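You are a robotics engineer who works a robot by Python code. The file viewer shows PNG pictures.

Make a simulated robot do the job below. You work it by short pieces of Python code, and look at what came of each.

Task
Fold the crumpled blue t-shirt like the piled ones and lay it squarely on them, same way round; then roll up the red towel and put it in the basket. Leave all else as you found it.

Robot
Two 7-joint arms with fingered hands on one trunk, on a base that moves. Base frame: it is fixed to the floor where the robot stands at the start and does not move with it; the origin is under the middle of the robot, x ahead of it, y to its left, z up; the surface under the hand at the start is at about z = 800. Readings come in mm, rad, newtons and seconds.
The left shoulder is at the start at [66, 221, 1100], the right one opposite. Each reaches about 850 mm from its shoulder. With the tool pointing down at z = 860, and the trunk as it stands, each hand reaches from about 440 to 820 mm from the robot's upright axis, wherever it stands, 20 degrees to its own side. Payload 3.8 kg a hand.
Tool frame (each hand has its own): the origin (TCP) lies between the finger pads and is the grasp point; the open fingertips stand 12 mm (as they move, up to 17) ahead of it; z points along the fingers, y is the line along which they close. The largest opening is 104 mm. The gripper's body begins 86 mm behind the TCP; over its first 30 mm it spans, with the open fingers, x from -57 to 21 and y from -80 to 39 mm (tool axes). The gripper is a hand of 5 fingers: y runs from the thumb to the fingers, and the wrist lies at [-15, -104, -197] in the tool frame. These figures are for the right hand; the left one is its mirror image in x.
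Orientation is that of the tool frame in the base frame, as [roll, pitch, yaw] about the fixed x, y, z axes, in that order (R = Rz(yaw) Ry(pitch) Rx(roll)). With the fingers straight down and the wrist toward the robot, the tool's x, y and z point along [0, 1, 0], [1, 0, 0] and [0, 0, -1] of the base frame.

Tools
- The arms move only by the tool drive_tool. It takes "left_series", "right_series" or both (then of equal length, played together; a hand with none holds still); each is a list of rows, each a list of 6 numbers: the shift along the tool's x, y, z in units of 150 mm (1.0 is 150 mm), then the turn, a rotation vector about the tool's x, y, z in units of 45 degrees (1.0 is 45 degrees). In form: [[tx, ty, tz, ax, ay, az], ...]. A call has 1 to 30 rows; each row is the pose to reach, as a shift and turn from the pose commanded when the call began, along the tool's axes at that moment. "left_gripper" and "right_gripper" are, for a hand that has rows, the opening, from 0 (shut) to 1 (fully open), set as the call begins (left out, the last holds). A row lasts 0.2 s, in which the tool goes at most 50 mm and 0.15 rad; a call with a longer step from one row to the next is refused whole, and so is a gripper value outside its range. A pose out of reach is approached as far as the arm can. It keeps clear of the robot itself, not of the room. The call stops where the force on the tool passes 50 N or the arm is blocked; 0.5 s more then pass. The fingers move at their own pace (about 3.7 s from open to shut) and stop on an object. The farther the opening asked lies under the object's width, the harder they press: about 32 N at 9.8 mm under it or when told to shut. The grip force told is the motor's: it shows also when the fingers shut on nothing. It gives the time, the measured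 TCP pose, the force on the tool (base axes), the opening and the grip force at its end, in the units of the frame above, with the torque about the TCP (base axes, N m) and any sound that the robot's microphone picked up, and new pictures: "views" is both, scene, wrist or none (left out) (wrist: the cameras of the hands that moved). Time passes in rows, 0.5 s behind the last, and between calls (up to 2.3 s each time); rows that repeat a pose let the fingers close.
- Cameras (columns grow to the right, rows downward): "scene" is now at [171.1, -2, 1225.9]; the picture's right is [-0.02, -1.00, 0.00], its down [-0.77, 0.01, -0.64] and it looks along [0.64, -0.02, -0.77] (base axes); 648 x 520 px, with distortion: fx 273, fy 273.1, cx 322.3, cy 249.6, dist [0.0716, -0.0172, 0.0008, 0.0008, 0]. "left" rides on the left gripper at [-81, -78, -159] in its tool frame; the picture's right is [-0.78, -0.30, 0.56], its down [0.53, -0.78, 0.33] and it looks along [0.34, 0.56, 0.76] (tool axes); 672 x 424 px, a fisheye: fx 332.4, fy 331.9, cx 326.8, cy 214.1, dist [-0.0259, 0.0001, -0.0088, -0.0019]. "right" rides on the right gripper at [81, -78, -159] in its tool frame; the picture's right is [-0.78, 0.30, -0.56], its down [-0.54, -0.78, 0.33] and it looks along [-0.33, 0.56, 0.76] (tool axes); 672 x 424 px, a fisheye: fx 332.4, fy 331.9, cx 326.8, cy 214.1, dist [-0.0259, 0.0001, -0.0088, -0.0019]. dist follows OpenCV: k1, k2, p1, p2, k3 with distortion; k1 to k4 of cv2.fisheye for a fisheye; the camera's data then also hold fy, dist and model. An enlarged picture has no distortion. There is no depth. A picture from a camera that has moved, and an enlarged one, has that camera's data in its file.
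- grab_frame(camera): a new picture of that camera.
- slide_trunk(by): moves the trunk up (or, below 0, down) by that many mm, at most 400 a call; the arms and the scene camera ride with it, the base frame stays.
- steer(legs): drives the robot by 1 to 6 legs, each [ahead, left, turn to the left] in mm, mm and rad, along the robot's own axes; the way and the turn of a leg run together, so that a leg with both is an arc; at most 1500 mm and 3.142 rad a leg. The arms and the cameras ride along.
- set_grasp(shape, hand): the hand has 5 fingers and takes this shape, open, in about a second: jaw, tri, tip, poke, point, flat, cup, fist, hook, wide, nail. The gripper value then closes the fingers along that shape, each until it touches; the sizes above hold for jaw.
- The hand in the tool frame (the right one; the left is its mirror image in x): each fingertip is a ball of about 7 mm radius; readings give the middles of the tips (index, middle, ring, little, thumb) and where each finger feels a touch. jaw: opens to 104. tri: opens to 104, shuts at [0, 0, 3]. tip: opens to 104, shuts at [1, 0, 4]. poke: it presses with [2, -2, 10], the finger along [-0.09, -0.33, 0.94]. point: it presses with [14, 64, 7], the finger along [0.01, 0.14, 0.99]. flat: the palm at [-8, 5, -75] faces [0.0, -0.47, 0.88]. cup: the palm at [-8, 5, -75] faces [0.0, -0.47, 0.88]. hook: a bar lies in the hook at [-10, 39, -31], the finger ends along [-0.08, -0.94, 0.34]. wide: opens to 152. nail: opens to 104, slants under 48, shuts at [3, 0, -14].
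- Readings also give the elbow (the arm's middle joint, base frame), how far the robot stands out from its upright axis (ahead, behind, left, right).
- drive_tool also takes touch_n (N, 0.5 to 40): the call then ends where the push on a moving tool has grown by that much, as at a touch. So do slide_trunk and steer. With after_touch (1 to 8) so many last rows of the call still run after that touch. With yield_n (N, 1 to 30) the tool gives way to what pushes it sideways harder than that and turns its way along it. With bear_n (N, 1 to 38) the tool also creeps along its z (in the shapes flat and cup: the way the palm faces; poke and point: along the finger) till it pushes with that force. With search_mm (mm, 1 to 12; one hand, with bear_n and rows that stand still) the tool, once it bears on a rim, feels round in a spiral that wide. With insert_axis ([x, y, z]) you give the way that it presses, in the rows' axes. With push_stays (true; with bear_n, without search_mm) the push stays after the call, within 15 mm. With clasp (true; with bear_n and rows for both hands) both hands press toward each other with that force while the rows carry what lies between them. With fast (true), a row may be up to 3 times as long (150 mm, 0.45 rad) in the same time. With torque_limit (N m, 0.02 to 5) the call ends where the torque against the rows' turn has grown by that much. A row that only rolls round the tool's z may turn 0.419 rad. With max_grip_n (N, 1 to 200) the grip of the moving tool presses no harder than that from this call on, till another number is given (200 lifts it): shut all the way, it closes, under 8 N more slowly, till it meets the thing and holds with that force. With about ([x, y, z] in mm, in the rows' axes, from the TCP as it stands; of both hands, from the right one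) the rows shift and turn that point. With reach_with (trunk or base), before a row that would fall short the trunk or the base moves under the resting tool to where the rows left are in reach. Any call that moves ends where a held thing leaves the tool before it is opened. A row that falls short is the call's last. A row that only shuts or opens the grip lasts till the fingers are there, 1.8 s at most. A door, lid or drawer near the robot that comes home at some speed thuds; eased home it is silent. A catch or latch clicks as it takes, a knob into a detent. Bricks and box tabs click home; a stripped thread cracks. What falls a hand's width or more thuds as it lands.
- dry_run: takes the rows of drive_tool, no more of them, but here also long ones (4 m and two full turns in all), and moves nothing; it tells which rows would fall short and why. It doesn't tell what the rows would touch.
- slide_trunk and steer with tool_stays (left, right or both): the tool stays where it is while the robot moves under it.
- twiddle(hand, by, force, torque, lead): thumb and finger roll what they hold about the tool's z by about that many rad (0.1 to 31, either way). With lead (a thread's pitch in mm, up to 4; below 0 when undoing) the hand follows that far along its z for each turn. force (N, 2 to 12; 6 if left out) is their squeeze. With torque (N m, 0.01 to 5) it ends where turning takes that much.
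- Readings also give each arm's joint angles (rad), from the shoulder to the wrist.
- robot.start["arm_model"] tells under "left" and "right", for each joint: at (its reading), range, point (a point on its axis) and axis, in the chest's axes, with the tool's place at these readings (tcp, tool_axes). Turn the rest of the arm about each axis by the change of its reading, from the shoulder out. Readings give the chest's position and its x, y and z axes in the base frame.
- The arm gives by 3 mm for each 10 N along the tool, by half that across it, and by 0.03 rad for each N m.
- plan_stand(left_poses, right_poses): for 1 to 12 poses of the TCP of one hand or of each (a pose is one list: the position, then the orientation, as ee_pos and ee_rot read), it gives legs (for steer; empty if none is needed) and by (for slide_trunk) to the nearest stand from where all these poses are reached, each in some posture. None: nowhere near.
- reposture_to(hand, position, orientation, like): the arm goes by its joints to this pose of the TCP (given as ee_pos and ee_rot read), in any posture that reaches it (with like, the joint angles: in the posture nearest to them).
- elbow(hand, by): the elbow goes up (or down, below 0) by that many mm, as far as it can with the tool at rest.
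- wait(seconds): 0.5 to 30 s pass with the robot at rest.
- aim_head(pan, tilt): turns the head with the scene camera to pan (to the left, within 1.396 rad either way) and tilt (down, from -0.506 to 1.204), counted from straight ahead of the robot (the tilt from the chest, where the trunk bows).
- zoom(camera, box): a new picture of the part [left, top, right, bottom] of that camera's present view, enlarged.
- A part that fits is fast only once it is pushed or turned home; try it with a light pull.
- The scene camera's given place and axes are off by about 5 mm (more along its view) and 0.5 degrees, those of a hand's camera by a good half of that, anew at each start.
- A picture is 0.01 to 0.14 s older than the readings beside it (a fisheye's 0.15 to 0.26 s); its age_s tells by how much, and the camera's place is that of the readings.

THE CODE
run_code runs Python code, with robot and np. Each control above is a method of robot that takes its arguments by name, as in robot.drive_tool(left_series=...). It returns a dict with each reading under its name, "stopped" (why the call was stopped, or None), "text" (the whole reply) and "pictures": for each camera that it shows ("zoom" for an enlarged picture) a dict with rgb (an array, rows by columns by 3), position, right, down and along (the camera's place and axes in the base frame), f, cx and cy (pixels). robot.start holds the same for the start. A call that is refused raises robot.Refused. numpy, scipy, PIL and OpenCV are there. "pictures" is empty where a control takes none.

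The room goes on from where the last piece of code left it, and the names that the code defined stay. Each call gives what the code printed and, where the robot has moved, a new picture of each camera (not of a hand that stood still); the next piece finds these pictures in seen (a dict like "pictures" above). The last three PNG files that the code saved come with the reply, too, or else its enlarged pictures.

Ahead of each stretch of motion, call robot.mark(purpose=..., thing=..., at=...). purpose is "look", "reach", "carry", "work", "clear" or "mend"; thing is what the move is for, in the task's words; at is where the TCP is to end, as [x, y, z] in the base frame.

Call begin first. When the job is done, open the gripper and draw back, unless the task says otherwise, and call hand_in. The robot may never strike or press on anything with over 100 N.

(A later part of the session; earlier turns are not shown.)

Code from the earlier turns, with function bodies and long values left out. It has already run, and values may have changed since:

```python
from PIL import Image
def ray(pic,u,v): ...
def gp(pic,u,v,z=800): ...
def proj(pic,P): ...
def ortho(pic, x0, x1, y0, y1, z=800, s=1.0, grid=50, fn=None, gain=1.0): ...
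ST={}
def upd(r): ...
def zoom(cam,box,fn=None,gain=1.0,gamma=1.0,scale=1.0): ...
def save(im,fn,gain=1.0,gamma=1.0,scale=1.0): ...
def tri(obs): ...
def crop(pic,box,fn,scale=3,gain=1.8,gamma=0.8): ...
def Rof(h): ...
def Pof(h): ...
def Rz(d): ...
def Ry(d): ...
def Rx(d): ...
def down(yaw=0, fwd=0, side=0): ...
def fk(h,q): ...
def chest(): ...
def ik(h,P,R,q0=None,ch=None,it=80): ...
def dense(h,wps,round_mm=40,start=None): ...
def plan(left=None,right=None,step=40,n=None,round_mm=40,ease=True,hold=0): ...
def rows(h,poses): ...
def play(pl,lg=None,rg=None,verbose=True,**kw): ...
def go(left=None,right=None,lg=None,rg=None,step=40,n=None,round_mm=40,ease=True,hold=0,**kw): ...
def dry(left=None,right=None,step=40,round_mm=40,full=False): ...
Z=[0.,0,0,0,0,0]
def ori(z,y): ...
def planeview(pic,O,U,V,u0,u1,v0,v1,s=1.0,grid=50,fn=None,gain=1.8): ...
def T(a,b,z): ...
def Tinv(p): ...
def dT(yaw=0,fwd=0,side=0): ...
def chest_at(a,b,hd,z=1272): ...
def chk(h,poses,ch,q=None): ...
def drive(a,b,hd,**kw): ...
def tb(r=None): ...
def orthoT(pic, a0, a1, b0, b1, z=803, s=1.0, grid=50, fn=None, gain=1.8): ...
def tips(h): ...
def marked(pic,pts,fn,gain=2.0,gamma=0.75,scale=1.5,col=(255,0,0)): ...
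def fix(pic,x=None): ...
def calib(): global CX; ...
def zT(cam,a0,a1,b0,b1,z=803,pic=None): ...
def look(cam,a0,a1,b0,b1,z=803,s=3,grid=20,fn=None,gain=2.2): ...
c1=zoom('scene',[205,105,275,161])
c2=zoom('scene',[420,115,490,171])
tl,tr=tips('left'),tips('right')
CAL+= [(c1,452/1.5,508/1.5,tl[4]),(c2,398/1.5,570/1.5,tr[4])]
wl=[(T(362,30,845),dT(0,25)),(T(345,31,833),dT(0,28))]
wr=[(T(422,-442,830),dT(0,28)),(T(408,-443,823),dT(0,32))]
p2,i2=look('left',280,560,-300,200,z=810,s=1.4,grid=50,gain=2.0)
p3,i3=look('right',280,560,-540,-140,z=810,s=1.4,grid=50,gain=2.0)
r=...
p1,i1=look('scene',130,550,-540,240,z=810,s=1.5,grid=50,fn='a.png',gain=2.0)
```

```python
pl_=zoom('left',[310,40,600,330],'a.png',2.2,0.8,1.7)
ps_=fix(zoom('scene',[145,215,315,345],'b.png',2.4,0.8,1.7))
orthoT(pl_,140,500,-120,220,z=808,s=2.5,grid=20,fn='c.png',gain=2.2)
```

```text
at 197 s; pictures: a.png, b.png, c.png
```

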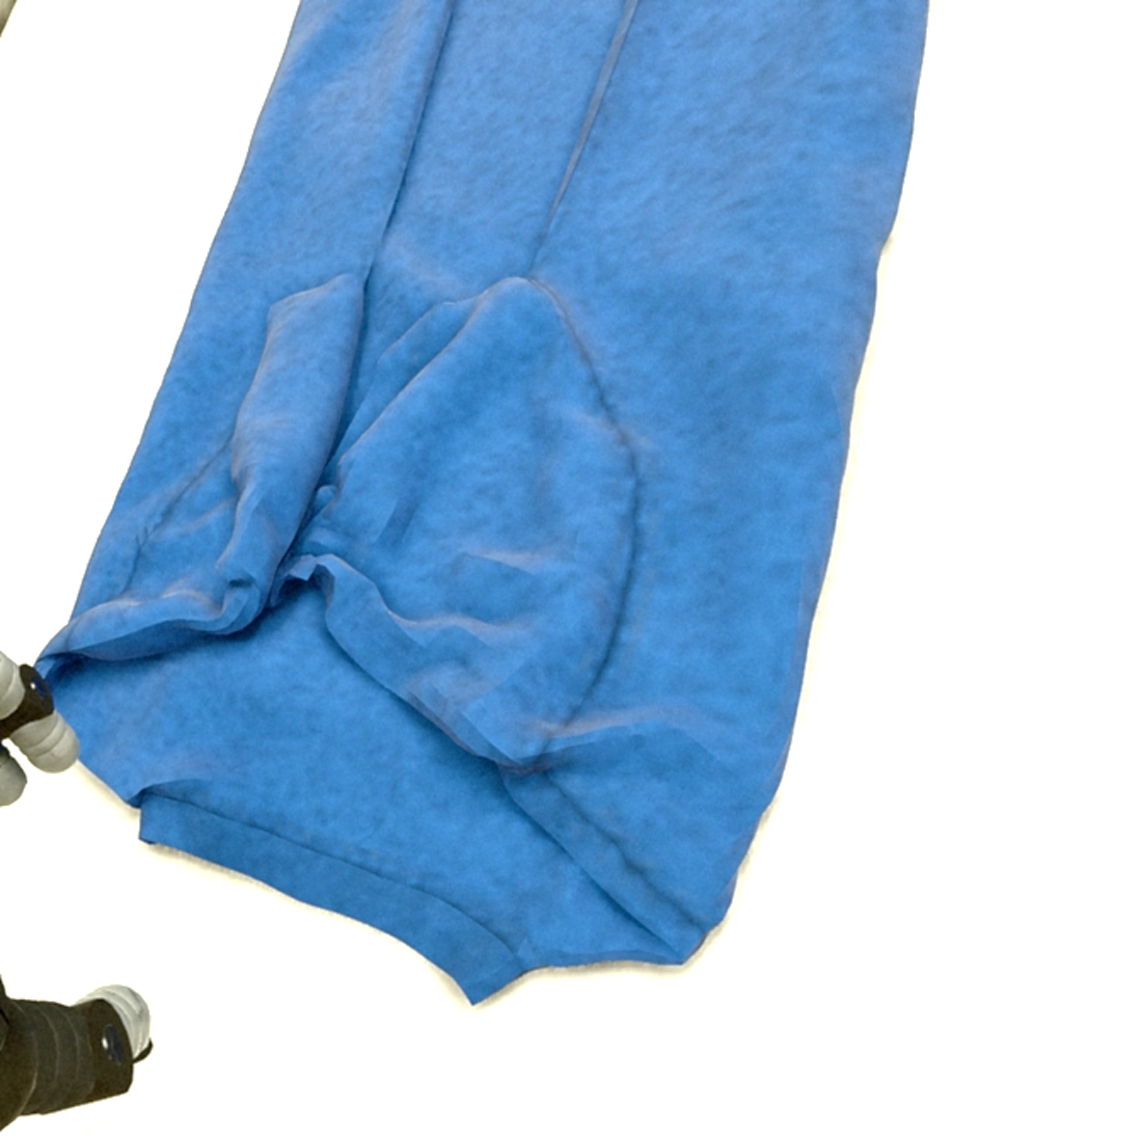

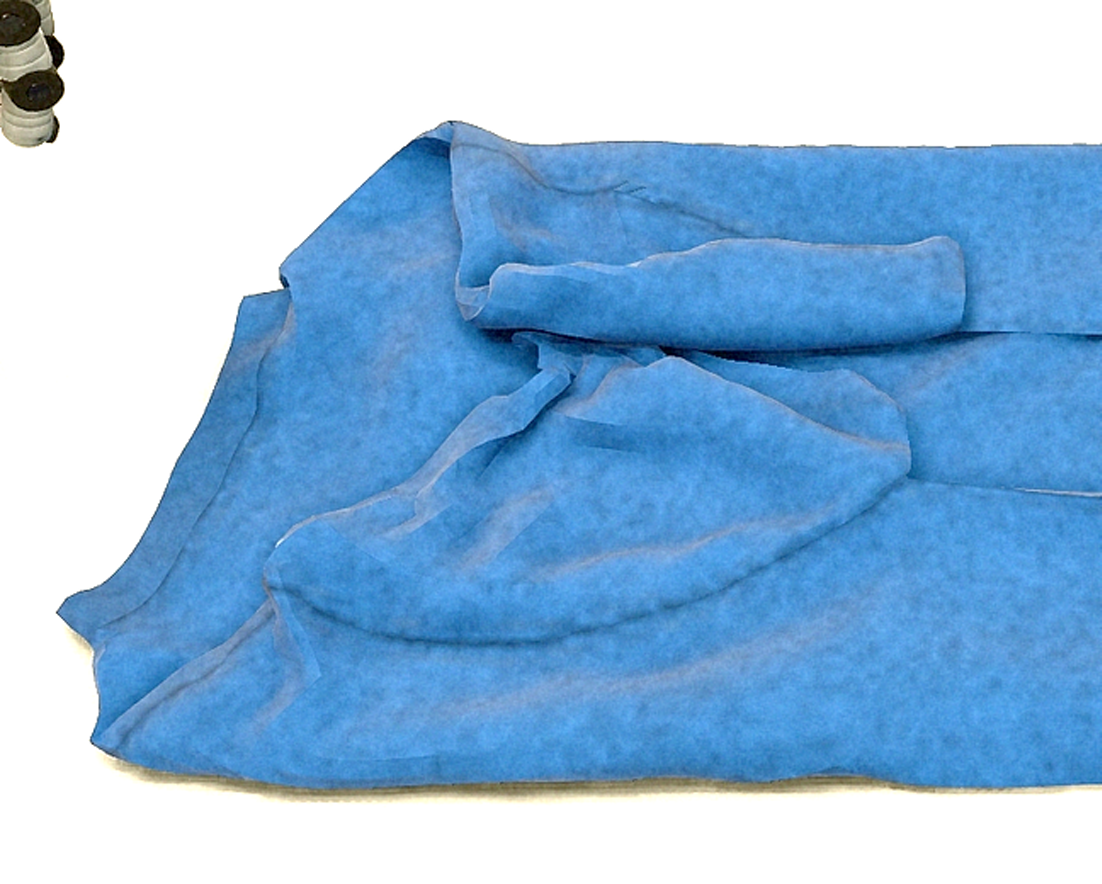

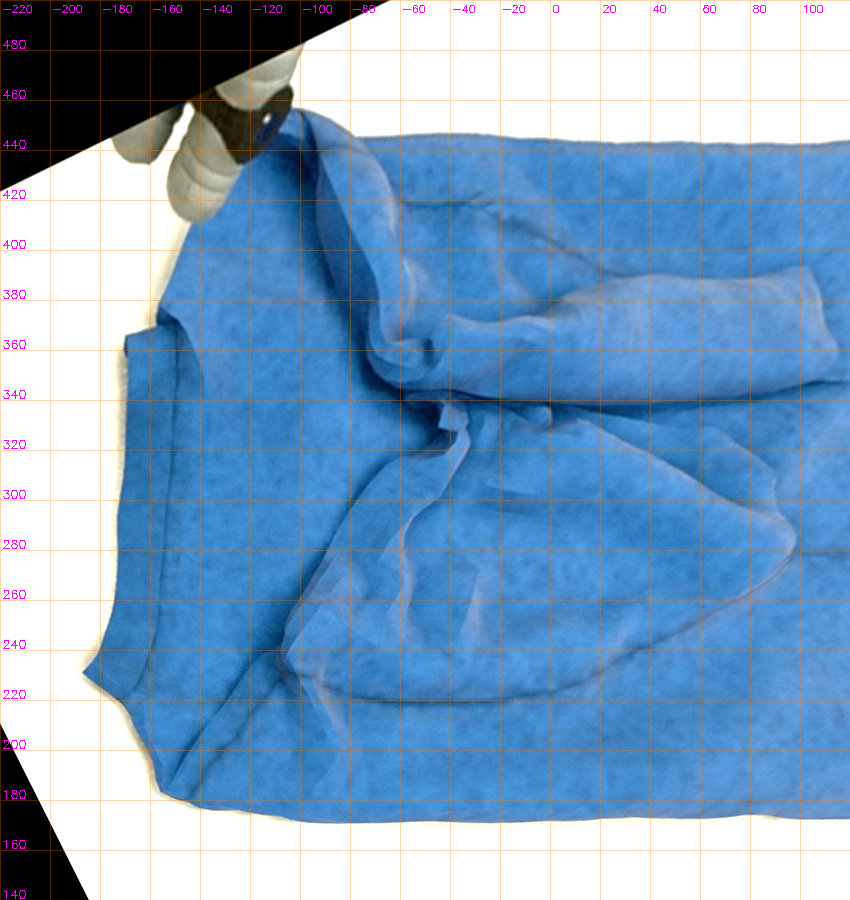

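```python
for hd,a0,zc in((12,-197,1213),(12,-197,1170),(0,-183,1170)):
    print(hd,a0,zc)
    ch=chest_at(a0,20,hd,zc)
    chk('left',[(T(205,138,812),dT(-85,0)),(T(205,-150,920),dT(-85,0))],ch)
    chk('right',[(T(425,100,812),dT(75,0)),(T(425,-150,920),dT(75,10))],ch)
    ch=chest_at(a0,-290,hd,zc)
    chk('left',[(T(205,-465,830),dT(-80,0))],ch)
    chk('right',[(T(425,-430,830),dT(75,15))],ch)
```

```text
12 -197 1213
  l [205. 138. 812.] [ 0.63  0.5  -0.81  1.66  1.25 -1.31 -0.98] err 0 0.0 elb [-81. 396. 992.] wr [ 211.  243. 1009.]
  l [ 205. -150.  920.] [ 0.91 -0.19 -1.06  1.39  0.95 -1.34 -0.48] err 0 0.0 elb [  22.  210. 1028.] wr [ 211.  -45. 1117.]
  r [425. 100. 812.] [ 0.99  0.16 -0.7   0.82  1.09 -1.08 -0.87] err 0 0.0 elb [ 128. -166. 1045.] wr [ 412.   -5. 1009.]
  r [ 425. -150.  920.] [ 0.76  0.74 -0.35  1.24  1.52 -1.37 -1.08] err 0 0.0 elb [  82. -340. 1052.] wr [ 404. -286. 1096.]
  l [ 205. -465.  830.] [ 0.81 -0.17 -1.16  1.27  0.87 -1.13 -0.48] err 0 0.0 elb [   0. -100. 1004.] wr [ 201. -360. 1027.]
  r [ 425. -430.  830.] [ 0.68  0.6  -0.33  1.07  1.53 -1.23 -1.3 ] err 0 0.0 elb [  74. -619. 1019.] wr [ 400. -581.  994.]
12 -197 1170
  l [205. 138. 812.] [ 0.7   0.54 -0.79  1.79  1.28 -1.38 -0.87] err 0 0.0 elb [-69. 409. 955.] wr [ 211.  243. 1009.]
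  l [ 205. -150.  920.] [ 1.02 -0.2  -1.05  1.46  0.99 -1.41 -0.38] err 0 0.0 elb [ 45. 213. 998.] wr [ 211.  -45. 1117.]
  r [425. 100. 812.] [ 1.01  0.24 -0.69  1.04  1.07 -1.18 -0.73] err 0 0.0 elb [ 138. -187.  997.] wr [ 412.   -5. 1009.]
  r [ 425. -150.  920.] [ 0.81  0.78 -0.3   1.35  1.53 -1.43 -0.98] err 0 0.0 elb [  91. -349. 1016.] wr [ 404. -286. 1096.]
  l [ 205. -465.  830.] [ 0.89 -0.16 -1.15  1.4   0.88 -1.22 -0.38] err 0 0.0 elb [ 20. -91. 967.] wr [ 202. -360. 1027.]
  r [ 425. -430.  830.] [ 0.68  0.67 -0.29  1.25  1.54 -1.27 -1.16] err 0 0.0 elb [  76. -636.  979.] wr [ 400. -581.  993.]
0 -183 1170
  l [205. 138. 812.] [ 0.44  0.83 -0.58  2.03  1.31 -1.27 -0.78] err 0 0.0 elb [-47. 446. 973.] wr [ 211.  243. 1009.]
  l [ 205. -150.  920.] [ 0.94  0.03 -0.96  1.72  0.93 -1.46 -0.23] err 0 0.0 elb [ 89. 226. 974.] wr [ 211.  -45. 1117.]
  r [425. 100. 812.] [ 1.14 -0.06 -0.79  0.73  1.09 -1.14 -0.86] err 0 0.0 elb [ 123. -161. 1028.] wr [ 412.   -5. 1009.]
  r [ 425. -150.  920.] [ 1.02  0.51 -0.48  1.18  1.44 -1.46 -1.04] err 0 0.0 elb [  87. -331. 1020.] wr [ 404. -286. 1096.]
  l [ 205. -465.  830.] [ 0.82  0.08 -1.07  1.65  0.8  -1.25 -0.21] err 0 0.0 elb [ 64. -71. 948.] wr [ 202. -360. 1027.]
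  r [ 425. -430.  830.] [ 0.89  0.42 -0.47  1.06  1.46 -1.3  -1.22] err 0 0.0 elb [  73. -618.  986.] wr [ 400. -581.  993.]
at 197 s; pictures: none, as the robot has not moved
```

```python
robot.mark(purpose="reach", thing="shoulder corners of the blue t-shirt", at=[float(v) for v in T(205,140,812)])
wl=[(T(237,-118,905),dT(-92,0))]; wr=[(T(440,-205,905),dT(58,0))]
r=dry(wl,wr)
r=go(wl,wr,lg=0.5,rg=0.5,step=35,verbose=False)
r=drive(-198,20,12)
p2,i2=look('left',140,280,60,220,z=808,s=4)
p4,i4=look('right',350,490,20,180,z=810,s=4)
Image.fromarray(np.hstack([i2,i4])).save('a.png')
save(p2['rgb'],'b.png',2.0,0.8,1.3); save(p4['rgb'],'c.png',2.0,0.8,1.3)
```

```text
dry 10 rows: every row is in reach
left fingertips at the last pose, as now bent (base frame): [[515.0, -538.0, 899.0], [533.0, -538.0, 899.0], [549.0, -498.0, 958.0], [560.0, -497.0, 965.0], [523.0, -471.0, 900.0]]
right fingertips at the last pose, as now bent (base frame): [[741.0, -547.0, 901.0], [757.0, -556.0, 901.0], [752.0, -598.0, 960.0], [761.0, -605.0, 967.0], [717.0, -610.0, 902.0]]
t 202.1 stop None | base T [-201.   21.] 12.3 chest z 1212.9
  left T [199.4 163.4 903.1] z [-0.01  0.   -1.  ] y [ 0.18 -0.98 -0.01] F [0.0, 0.1, -0.1] w 51.3 gf 0.1 elb [ -82.  420. 1016.] q [ 0.71  0.58 -0.72  1.83  1.31 -1.44 -0.77]
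  right T [418.  123.3 905. ] z [ 0.  0. -1.] y [0.34 0.94 0.  ] F [-0.1, -0.1, 0.2] w 50.9 gf 0.1 elb [ 132. -172. 1061.] q [ 1.03  0.2  -0.69  1.05  1.01 -1.22 -0.58]
at 202 s; pictures: scene, right, left, a.png, b.png, c.png
```

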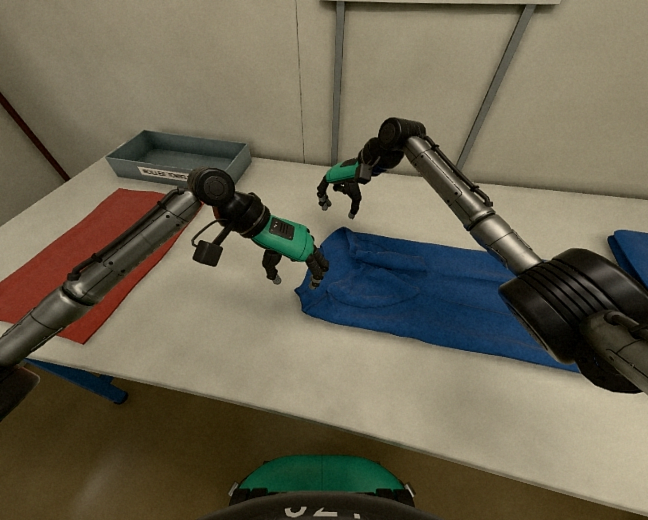

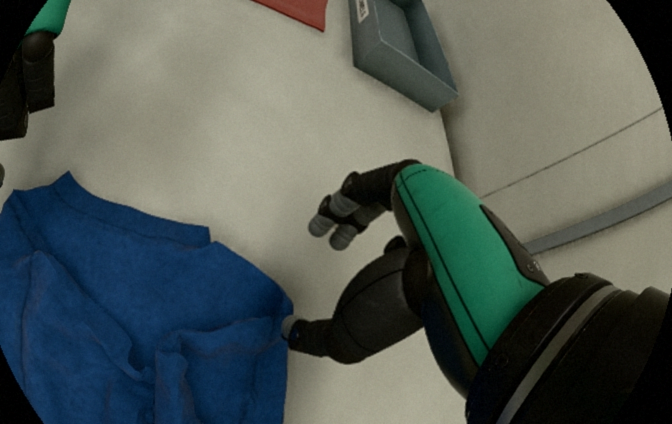

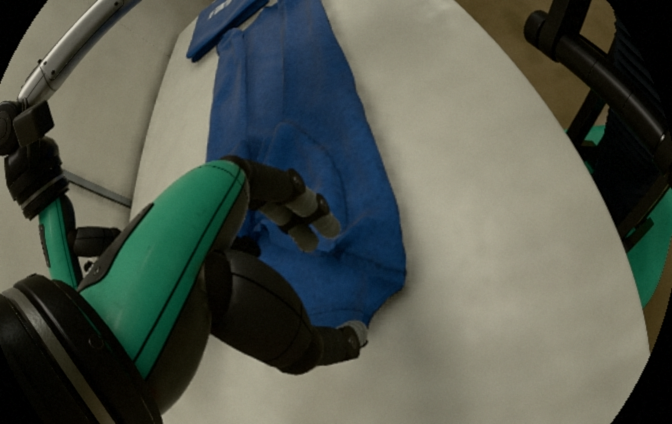

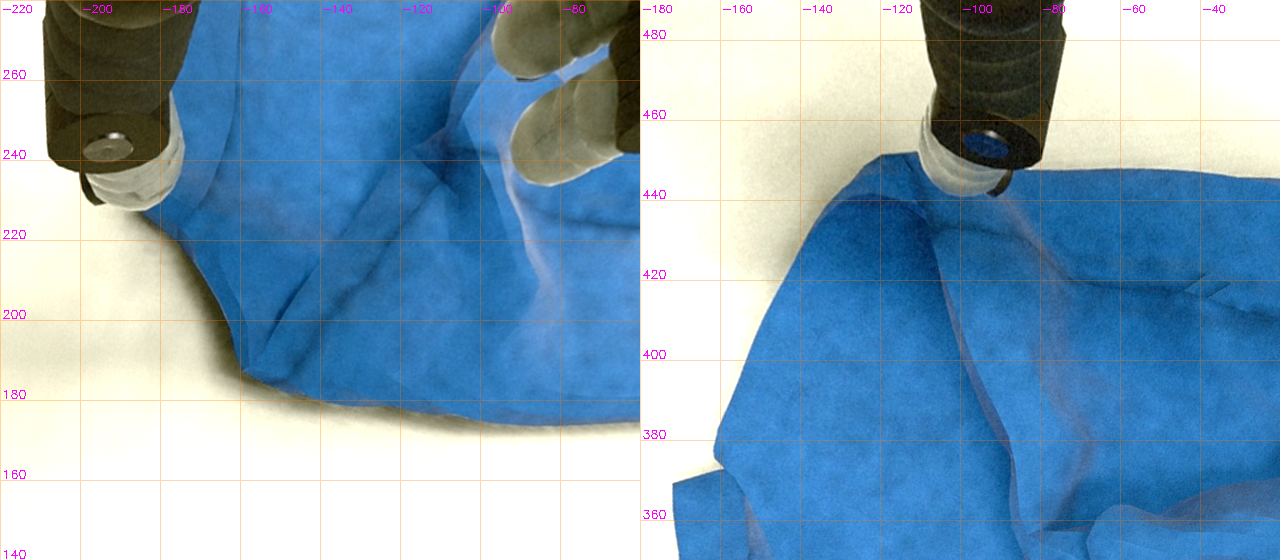

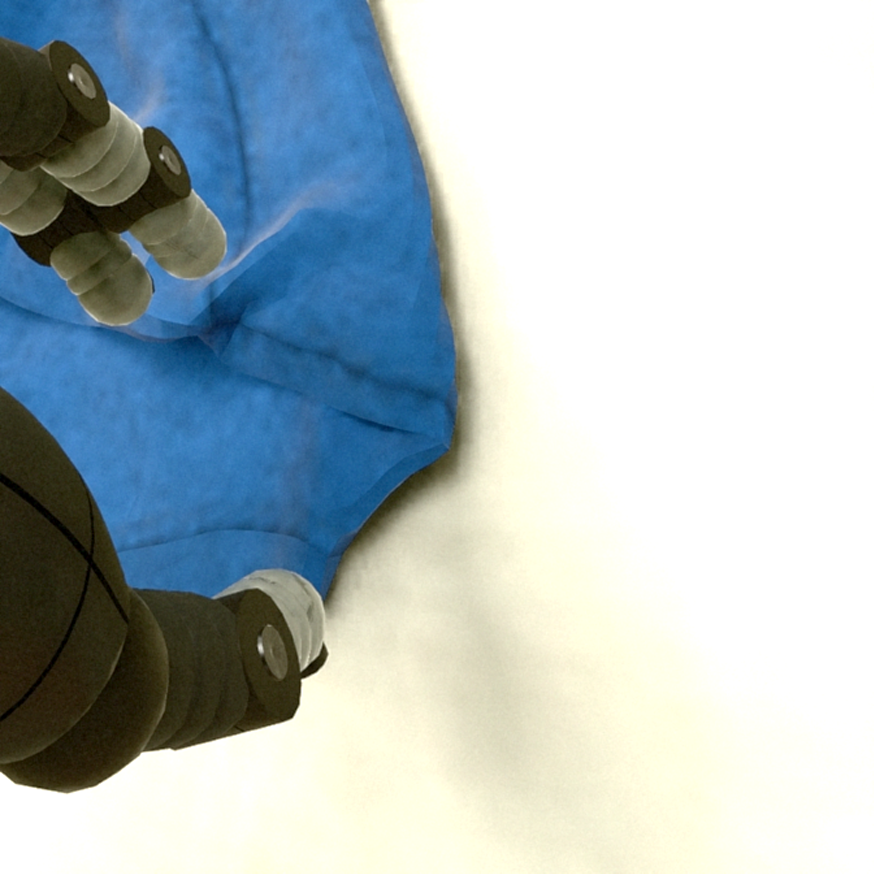

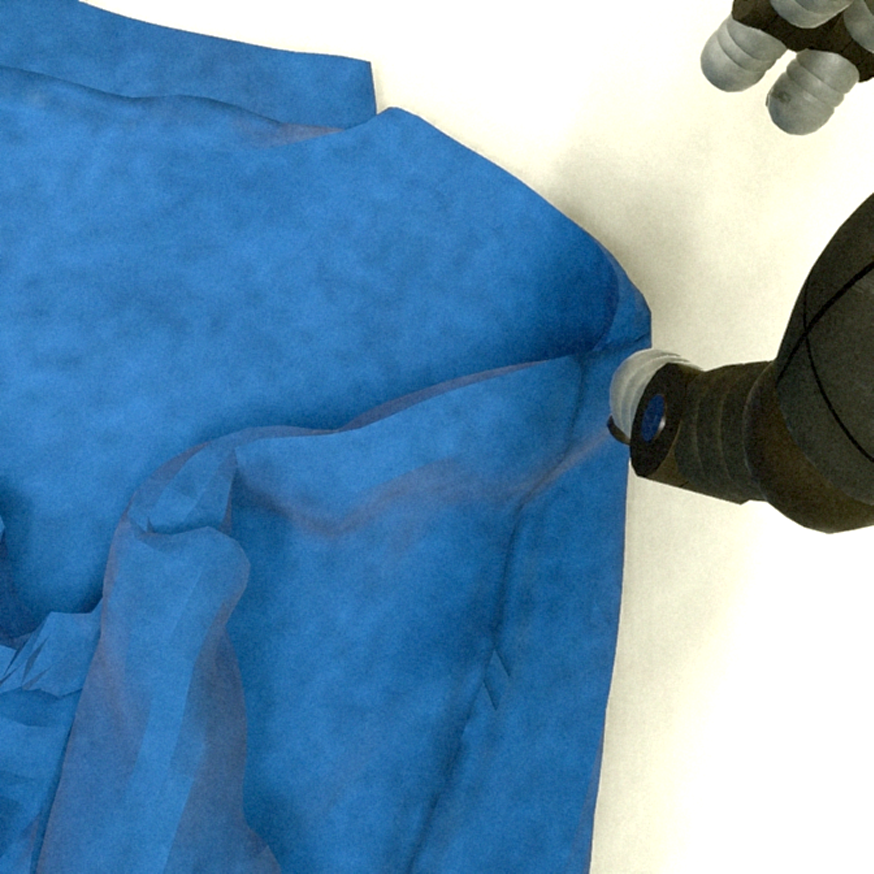

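```python
wl=[(T(202,145,850),dT(-88,3)),(T(202,143,822),dT(-88,3))]; wr=[(T(424,118,850),dT(72,-3)),(T(424,117,822),dT(72,-3))]
r=go(wl,wr,lg=0.48,rg=0.53,step=16,round_mm=5,verbose=False)
r=robot.drive_tool(left_series=[Z]*7,right_series=[Z]*7,bear_n=6); tb(r)
a=zoom('left',[240,150,480,390]); b=zoom('right',[190,150,430,390])
save(np.hstack([a['rgb'],b['rgb']]),'a.png',2.0,0.8)
```

```text
t 206.8 stop None | base T [-201.   20.] 12.3 chest z 1213.1
  left T [201.7 140.9 813.5] z [ 0.   -0.05 -1.  ] y [ 0.04 -1.    0.05] F [0.3, 0.9, 6.1] w 49.4 gf 0.1 elb [-86. 393. 993.] q [ 0.63  0.48 -0.8   1.6   1.33 -1.33 -1.09]
  right T [424.4 115.1 812.1] z [-0.01 -0.05 -1.  ] y [ 0.31  0.95 -0.05] F [-1.0, -0.2, 6.8] w 54.7 gf 0.0 elb [ 127. -141. 1059.] q [ 1.03  0.09 -0.7   0.7   1.02 -1.06 -0.82]
   | left_touch: [-, -, -, -, [-4.1, -37.8, 12.2]]
   | right_touch: [[12.9, 35.6, 12.1], [-12.1, 33.8, 12.3], -, -, -]
at 207 s; pictures: scene, right, left, a.png
```

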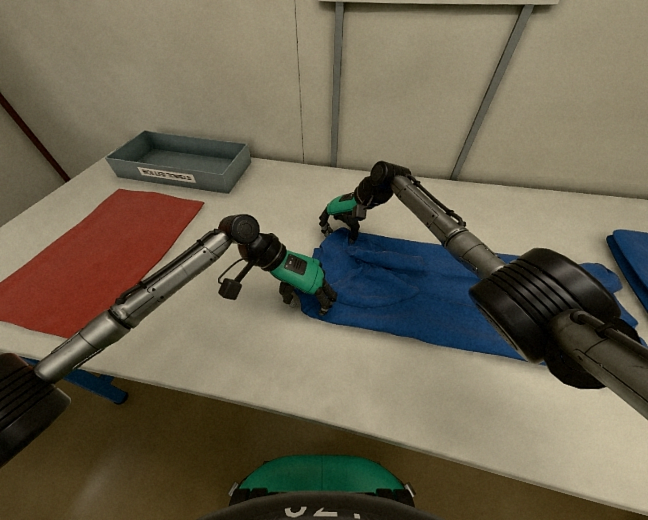

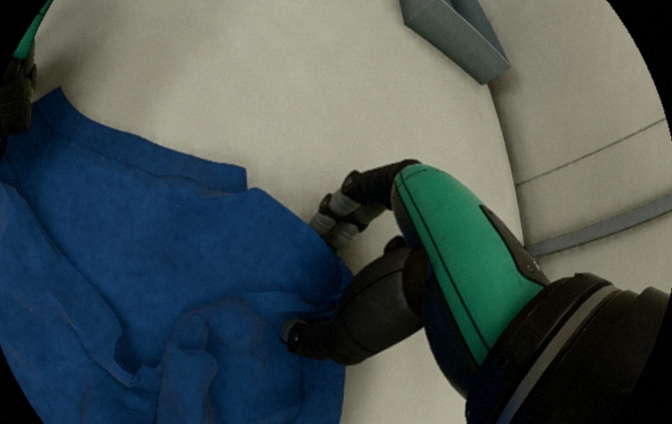

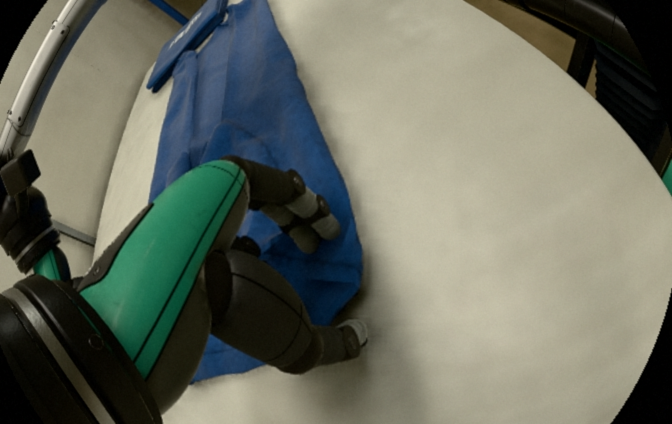

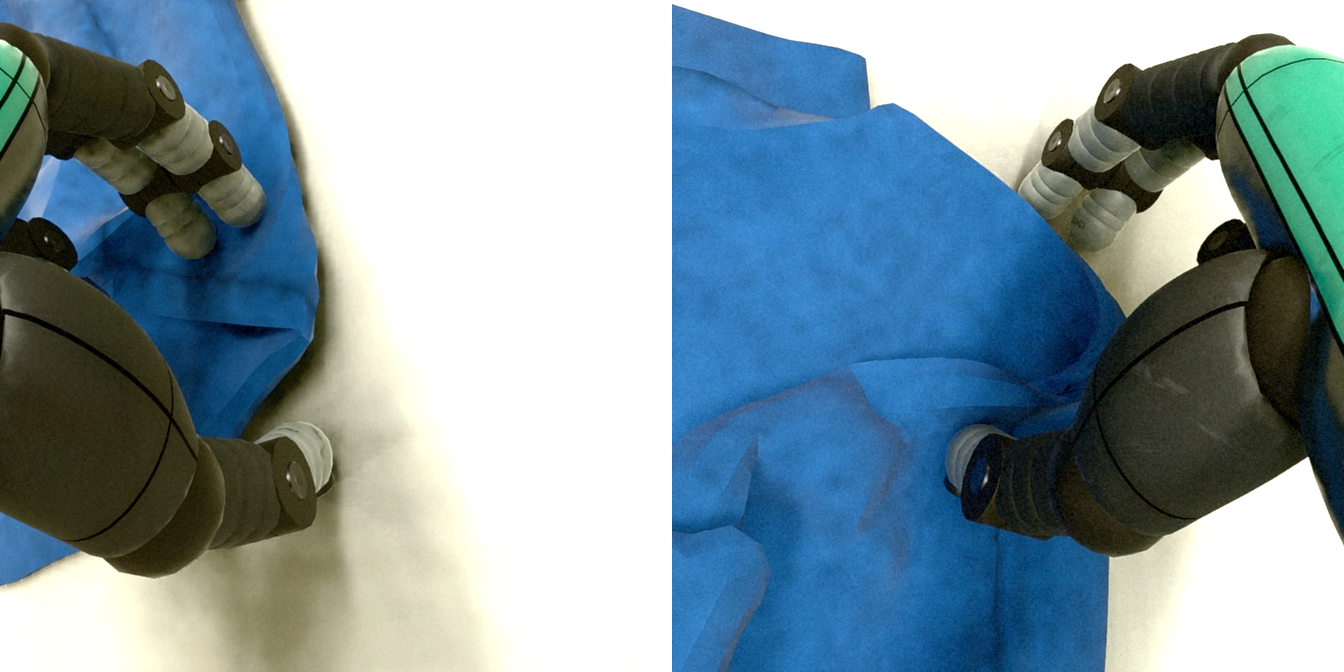

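```python
def sweep(d,n=7,hold=3): return [[0,d*(i+1)/n/150,0,0,0,0] for i in range(n)]+[[0,d/150,0,0,0,0]]*hold
r=robot.drive_tool(left_series=sweep(13),right_series=sweep(-15),left_gripper=0,right_gripper=0,bear_n=6); tb(r)
print(ST['left_fingertips'],ST['right_fingertips'])
a=zoom('left',[240,150,480,390]); b=zoom('right',[190,150,430,390])
save(np.hstack([a['rgb'],b['rgb']]),'a.png',2.0,0.8)
p1,i1=look('scene',130,550,-540,240,z=810,s=1.5,grid=50,fn='b.png',gain=2.0)
```

```text
t 209.3 stop None | base T [-201.   20.] 12.3 chest z 1213.0
  left T [202.5 126.9 815.5] z [ 0.01 -0.06 -1.  ] y [ 0.04 -1.    0.06] F [0.9, -0.6, 7.0] w 0.0 gf 31.5 elb [-82. 387. 991.] q [ 0.64  0.46 -0.81  1.6   1.31 -1.32 -1.06]
  right T [419.2 100.5 812.4] z [-0.01 -0.05 -1.  ] y [ 0.31  0.95 -0.05] F [-0.9, -0.5, 5.9] w 1.1 gf 32.1 elb [ 122. -159. 1048.] q [ 0.98  0.15 -0.7   0.81  1.01 -1.1  -0.78]
[[-9.8, 4.2, 4.6], [8.6, 6.3, 2.7], [25.6, -6.5, -57.5], [36.0, -8.3, -64.5], [0.4, -11.6, 3.6]] [[10.3, 1.3, 3.6], [-7.7, 2.0, 2.7], [-25.2, -7.2, -56.9], [-35.9, -7.9, -64.1], [-0.2, -13.8, 3.0]]
at 210 s; pictures: scene, right, left, a.png, b.png
```

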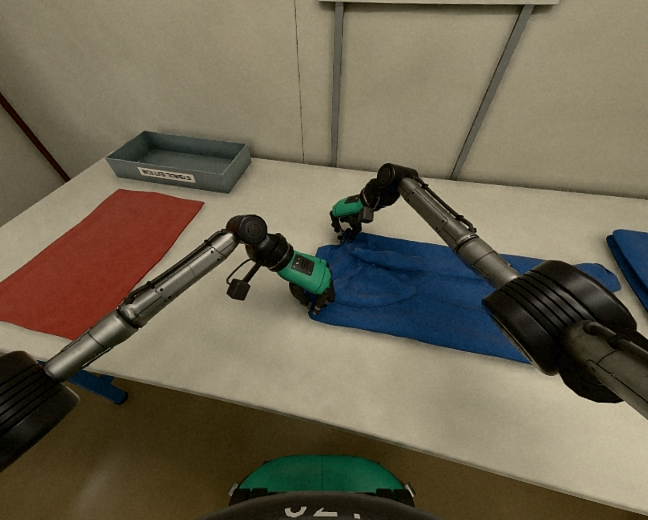

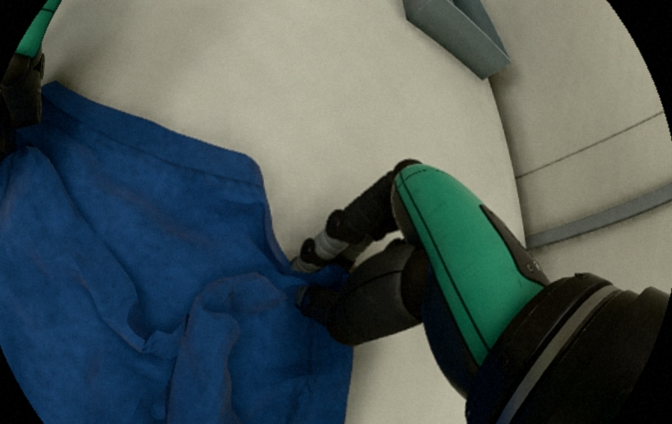

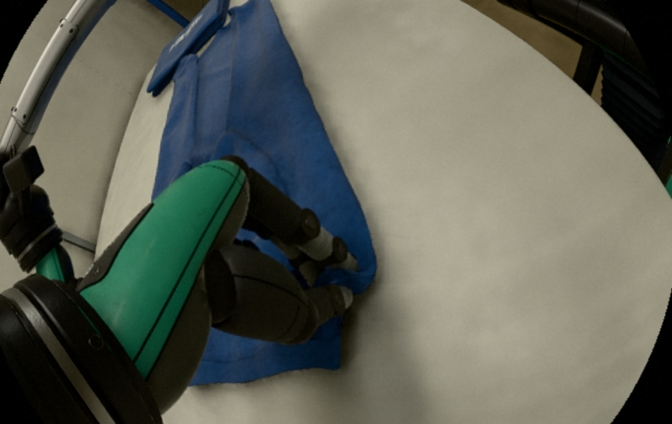

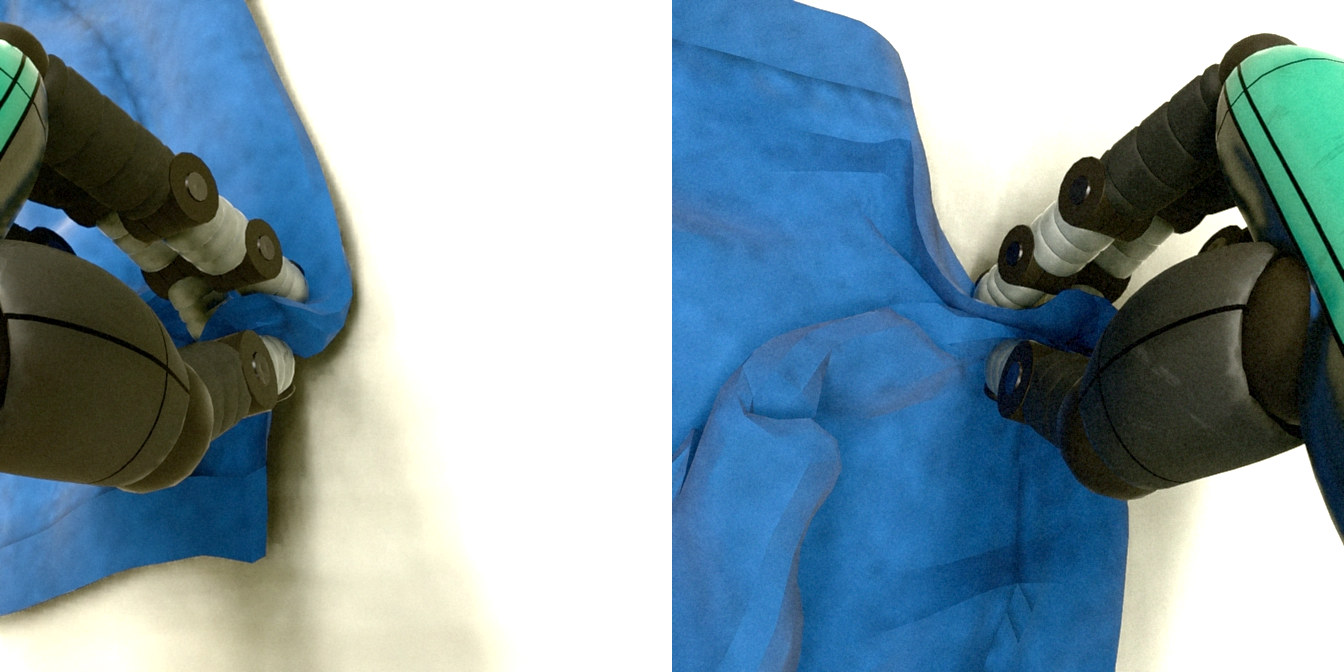

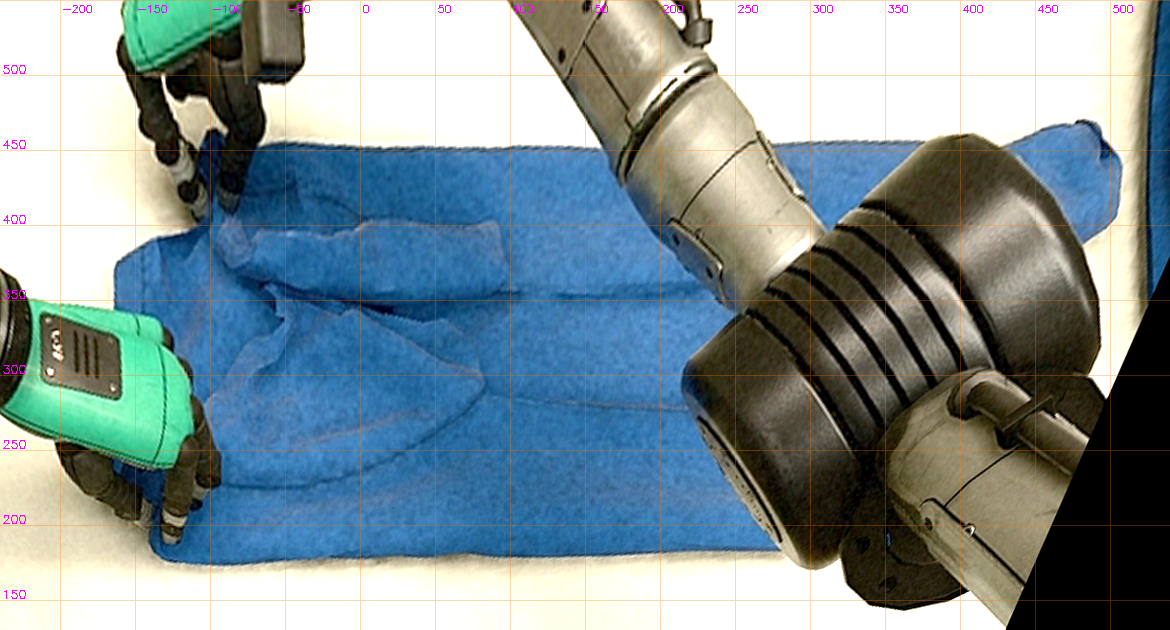

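```python
robot.mark(purpose="work", thing="blue t-shirt: fold the collar end over to the hem", at=[float(v) for v in T(201,-450,830)])
wl=[(T(202,112,850),dT(-88,0)),(T(201,55,900),dT(-88,0)),(T(201,-60,925),dT(-86,0))]
wr=[(T(420,88,845),dT(74,0)),(T(422,36,893),dT(77,5)),(T(423,-62,918),dT(80,10))]
r=dry(wl,wr,step=25,round_mm=25)
r=go(wl,wr,step=25,round_mm=25)
p1=zoom('scene',[270,170,520,400],'a.png',2.2,0.8,1.6)
```

```text
dry 12 rows: every row is in reach
left fingertips at the last pose, as now bent (base frame): [[477.0, -453.0, 915.0], [496.0, -453.0, 917.0], [510.0, -438.0, 981.0], [521.0, -436.0, 987.0], [486.0, -437.0, 917.0]]
right fingertips at the last pose, as now bent (base frame): [[699.0, -436.0, 911.0], [717.0, -436.0, 912.0], [730.0, -459.0, 972.0], [741.0, -461.0, 978.0], [706.0, -451.0, 910.0]]
t 213.1 stop None | base T [-201.   20.] 12.3 chest z 1213.1
  left T [201.2 -59.1 920.4] z [-0.    0.01 -1.  ] y [ 0.07 -1.   -0.01] F [-0.1, 0.2, 0.0] w 0.0 gf 31.9 elb [   2.  280. 1016.] q [ 0.87  0.04 -0.99  1.59  1.07 -1.41 -0.55]
  right T [422.8 -62.  914.3] z [ 0.03  0.17 -0.98] y [0.17 0.97 0.18] F [-0.1, -0.1, -0.5] w 0.0 gf 32.2 elb [  99. -285. 1041.] q [ 0.83  0.55 -0.38  1.19  1.39 -1.38 -1.06]
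at 213 s; pictures: scene, right, left, a.png
```

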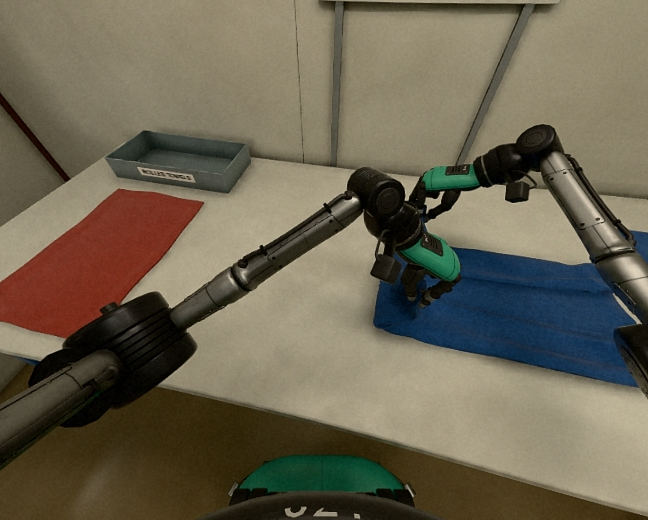

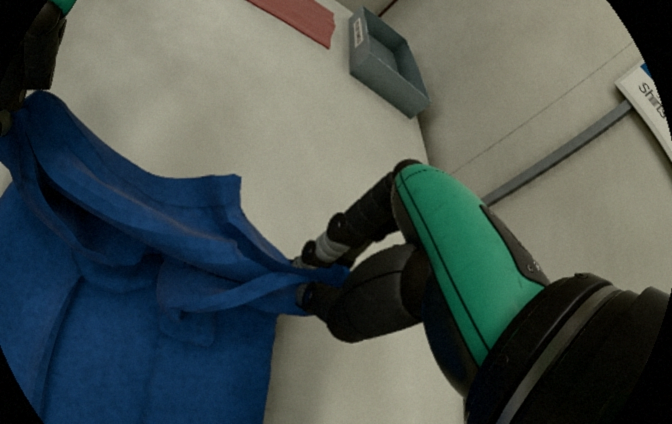

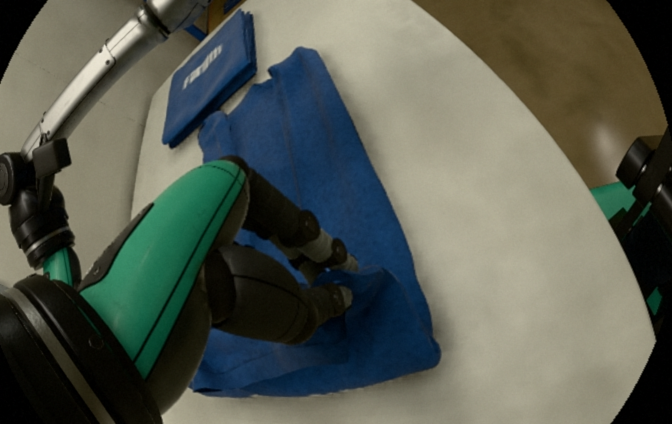

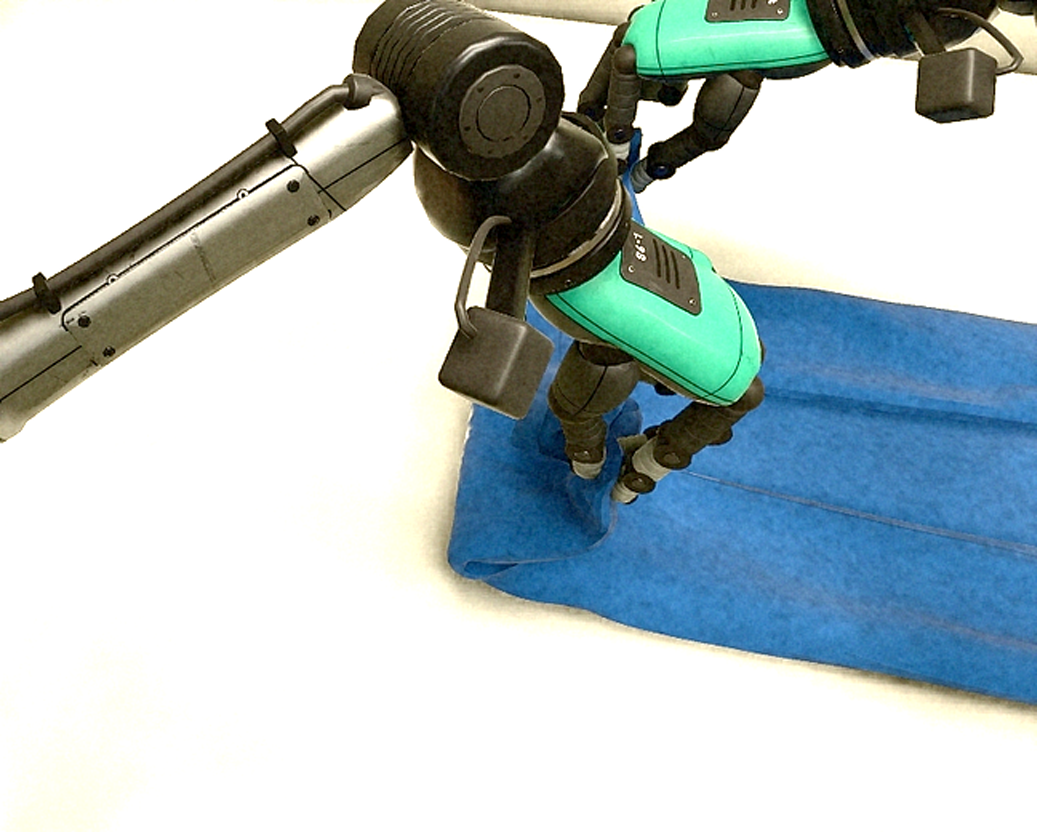

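```python
r=drive(-201,-255,12.3)
p1,i1=look('scene',130,550,-560,60,z=812,s=1.6,grid=50,fn='b.png',gain=2.0)
a=zoom('right',[20,40,400,420],'a.png',2.2,0.8,1.4)
```

```text
t 215.8 stop None | base T [-201. -252.] 12.8 chest z 1212.9
  left T [ 202.3 -330.4  919.9] z [-0.    0.01 -1.  ] y [ 0.08 -1.   -0.01] F [-0.1, 0.1, -0.1] w 0.0 gf 32.0 elb [   0.    8. 1016.] q [ 0.87  0.04 -0.99  1.59  1.07 -1.41 -0.55]
  right T [ 423.8 -331.3  914. ] z [ 0.03  0.17 -0.98] y [0.17 0.97 0.18] F [-0.3, -0.1, -0.7] w 0.0 gf 31.8 elb [ 102. -555. 1041.] q [ 0.83  0.55 -0.38  1.19  1.39 -1.38 -1.06]
at 216 s; pictures: scene, right, left, b.png, a.png
```

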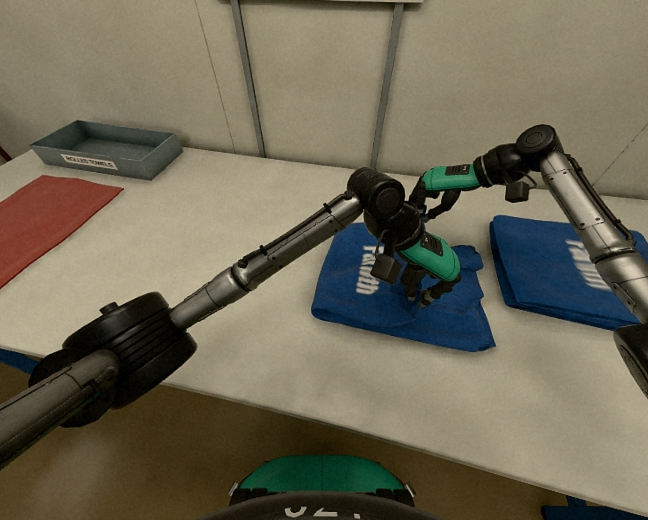

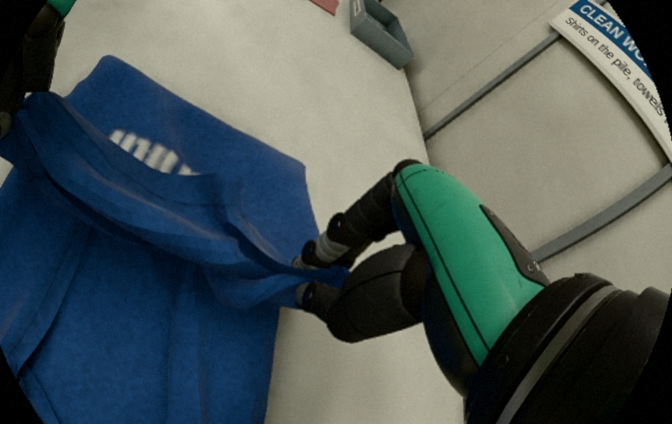

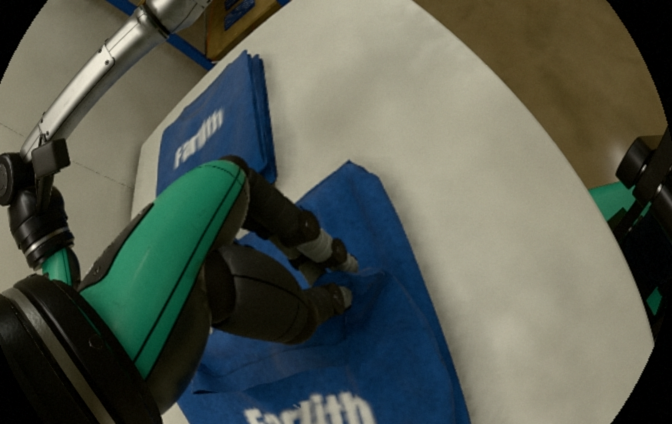

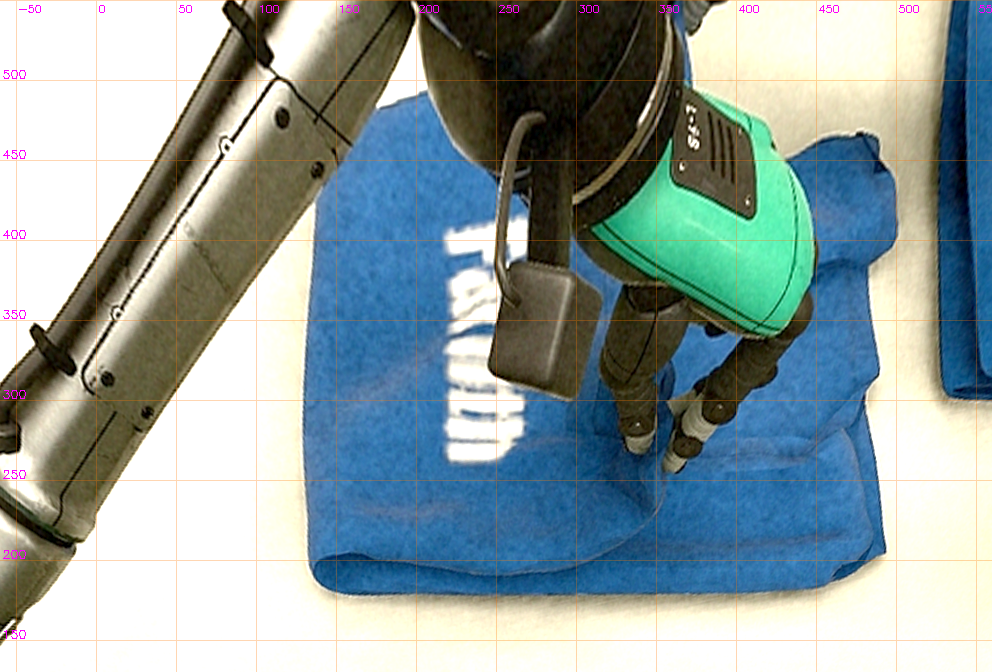

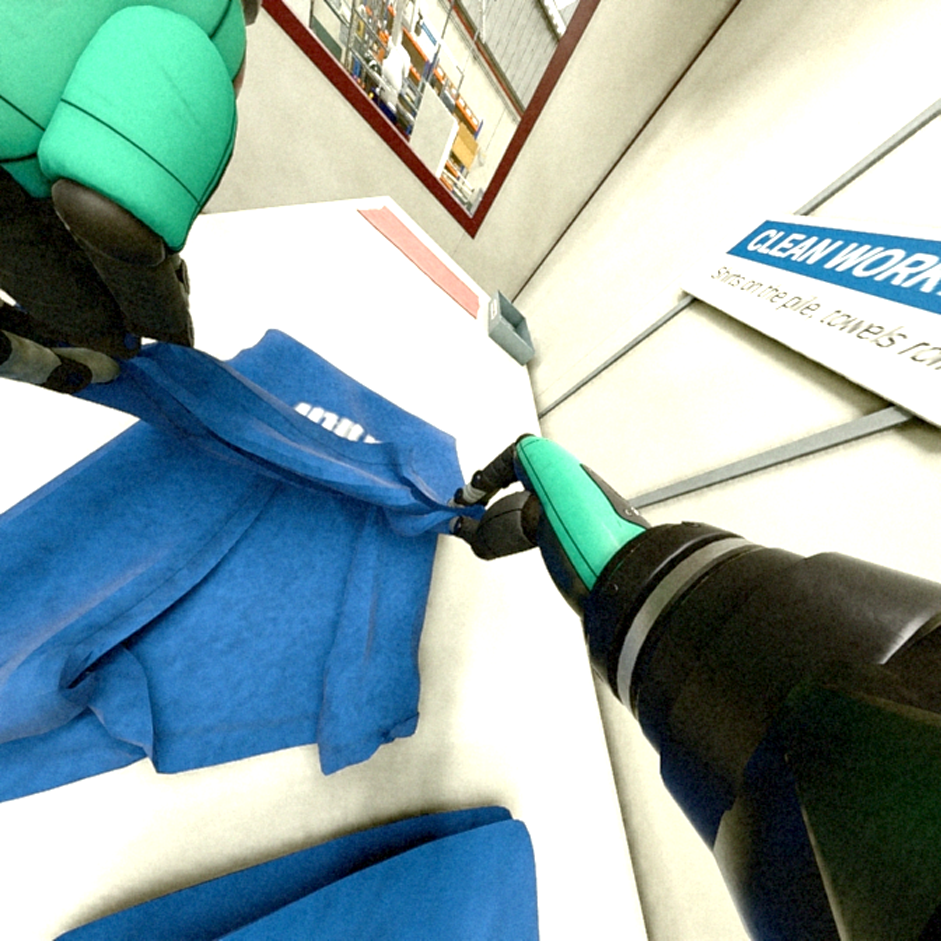

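```python
wl=[(T(201,-375,895),dT(-80,-25)),(T(201,-418,850),dT(-75,-38))]
wr=[(T(424,-368,890),dT(80,35)),(T(424,-402,850),dT(80,52))]
for h,w in(('left',wl),('right',wr)): chk(h,w,chest())
r=dry(wl,wr,step=25)
if 'every row is in reach' in r['text']:
    r=go(wl,wr,step=25)
    p1,i1=look('scene',130,550,-560,-60,z=815,s=1.8,grid=50,fn='b.png',gain=2.0)
```

```text
l [ 201. -375.  895.] [ 1.06 -0.3  -1.2   1.16  0.89 -1.58 -0.34] err 0 0.0 elb [  34.  -89. 1069.] wr [ 214. -361. 1118.]
  l [ 201. -418.  850.] [ 1.21 -0.4  -1.51  0.93  1.1  -1.48 -0.14] err 45 0.07 elb [  42. -116. 1102.] wr [ 210. -397. 1069.]
  r [ 424. -368.  890.] [ 0.67  0.52 -0.13  0.97  1.75 -1.38 -1.5 ] err 0 0.0 elb [  76. -563. 1015.] wr [ 404. -566.  992.]
  r [ 424. -402.  850.] [ 0.94  0.45 -0.07  0.19  1.9  -1.63 -2.03] err 5 0.01 elb [ 123. -536. 1061.] wr [ 394. -619.  893.]
dry 12 rows: left hand would fall short: row 9, 10, 11, 12 (row 9: joint 2 at its end (1 is at the shoulder); short by 5.0 mm and 0.017 rad; no clear posture reaches the last pose from here; it does with the base 0.0 mm ahead and -100.0 to the left; it does with the tool turned by [-0.244, -0.087, 0.0] rad about the base axes; with reach_with the robot looks for a place from which the rows are in reach)
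right hand would fall short: row 12 (row 12: the arm is stretched; short by 6.0 mm and 0.035 rad; the last pose is in reach with the trunk moved by -100.0 mm; with reach_with the robot looks for a place from which the rows are in reach)
left fingertips at the last pose, as now bent (base frame): [[496.0, -809.0, 844.0], [515.0, -806.0, 844.0], [541.0, -834.0, 905.0], [553.0, -832.0, 909.0], [503.0, -796.0, 855.0]]
right fingertips at the last pose, as now bent (base frame): [[719.0, -773.0, 849.0], [737.0, -774.0, 850.0], [746.0, -835.0, 886.0], [757.0, -841.0, 889.0], [727.0, -783.0, 839.0]]
at 216 s; pictures: scene
```

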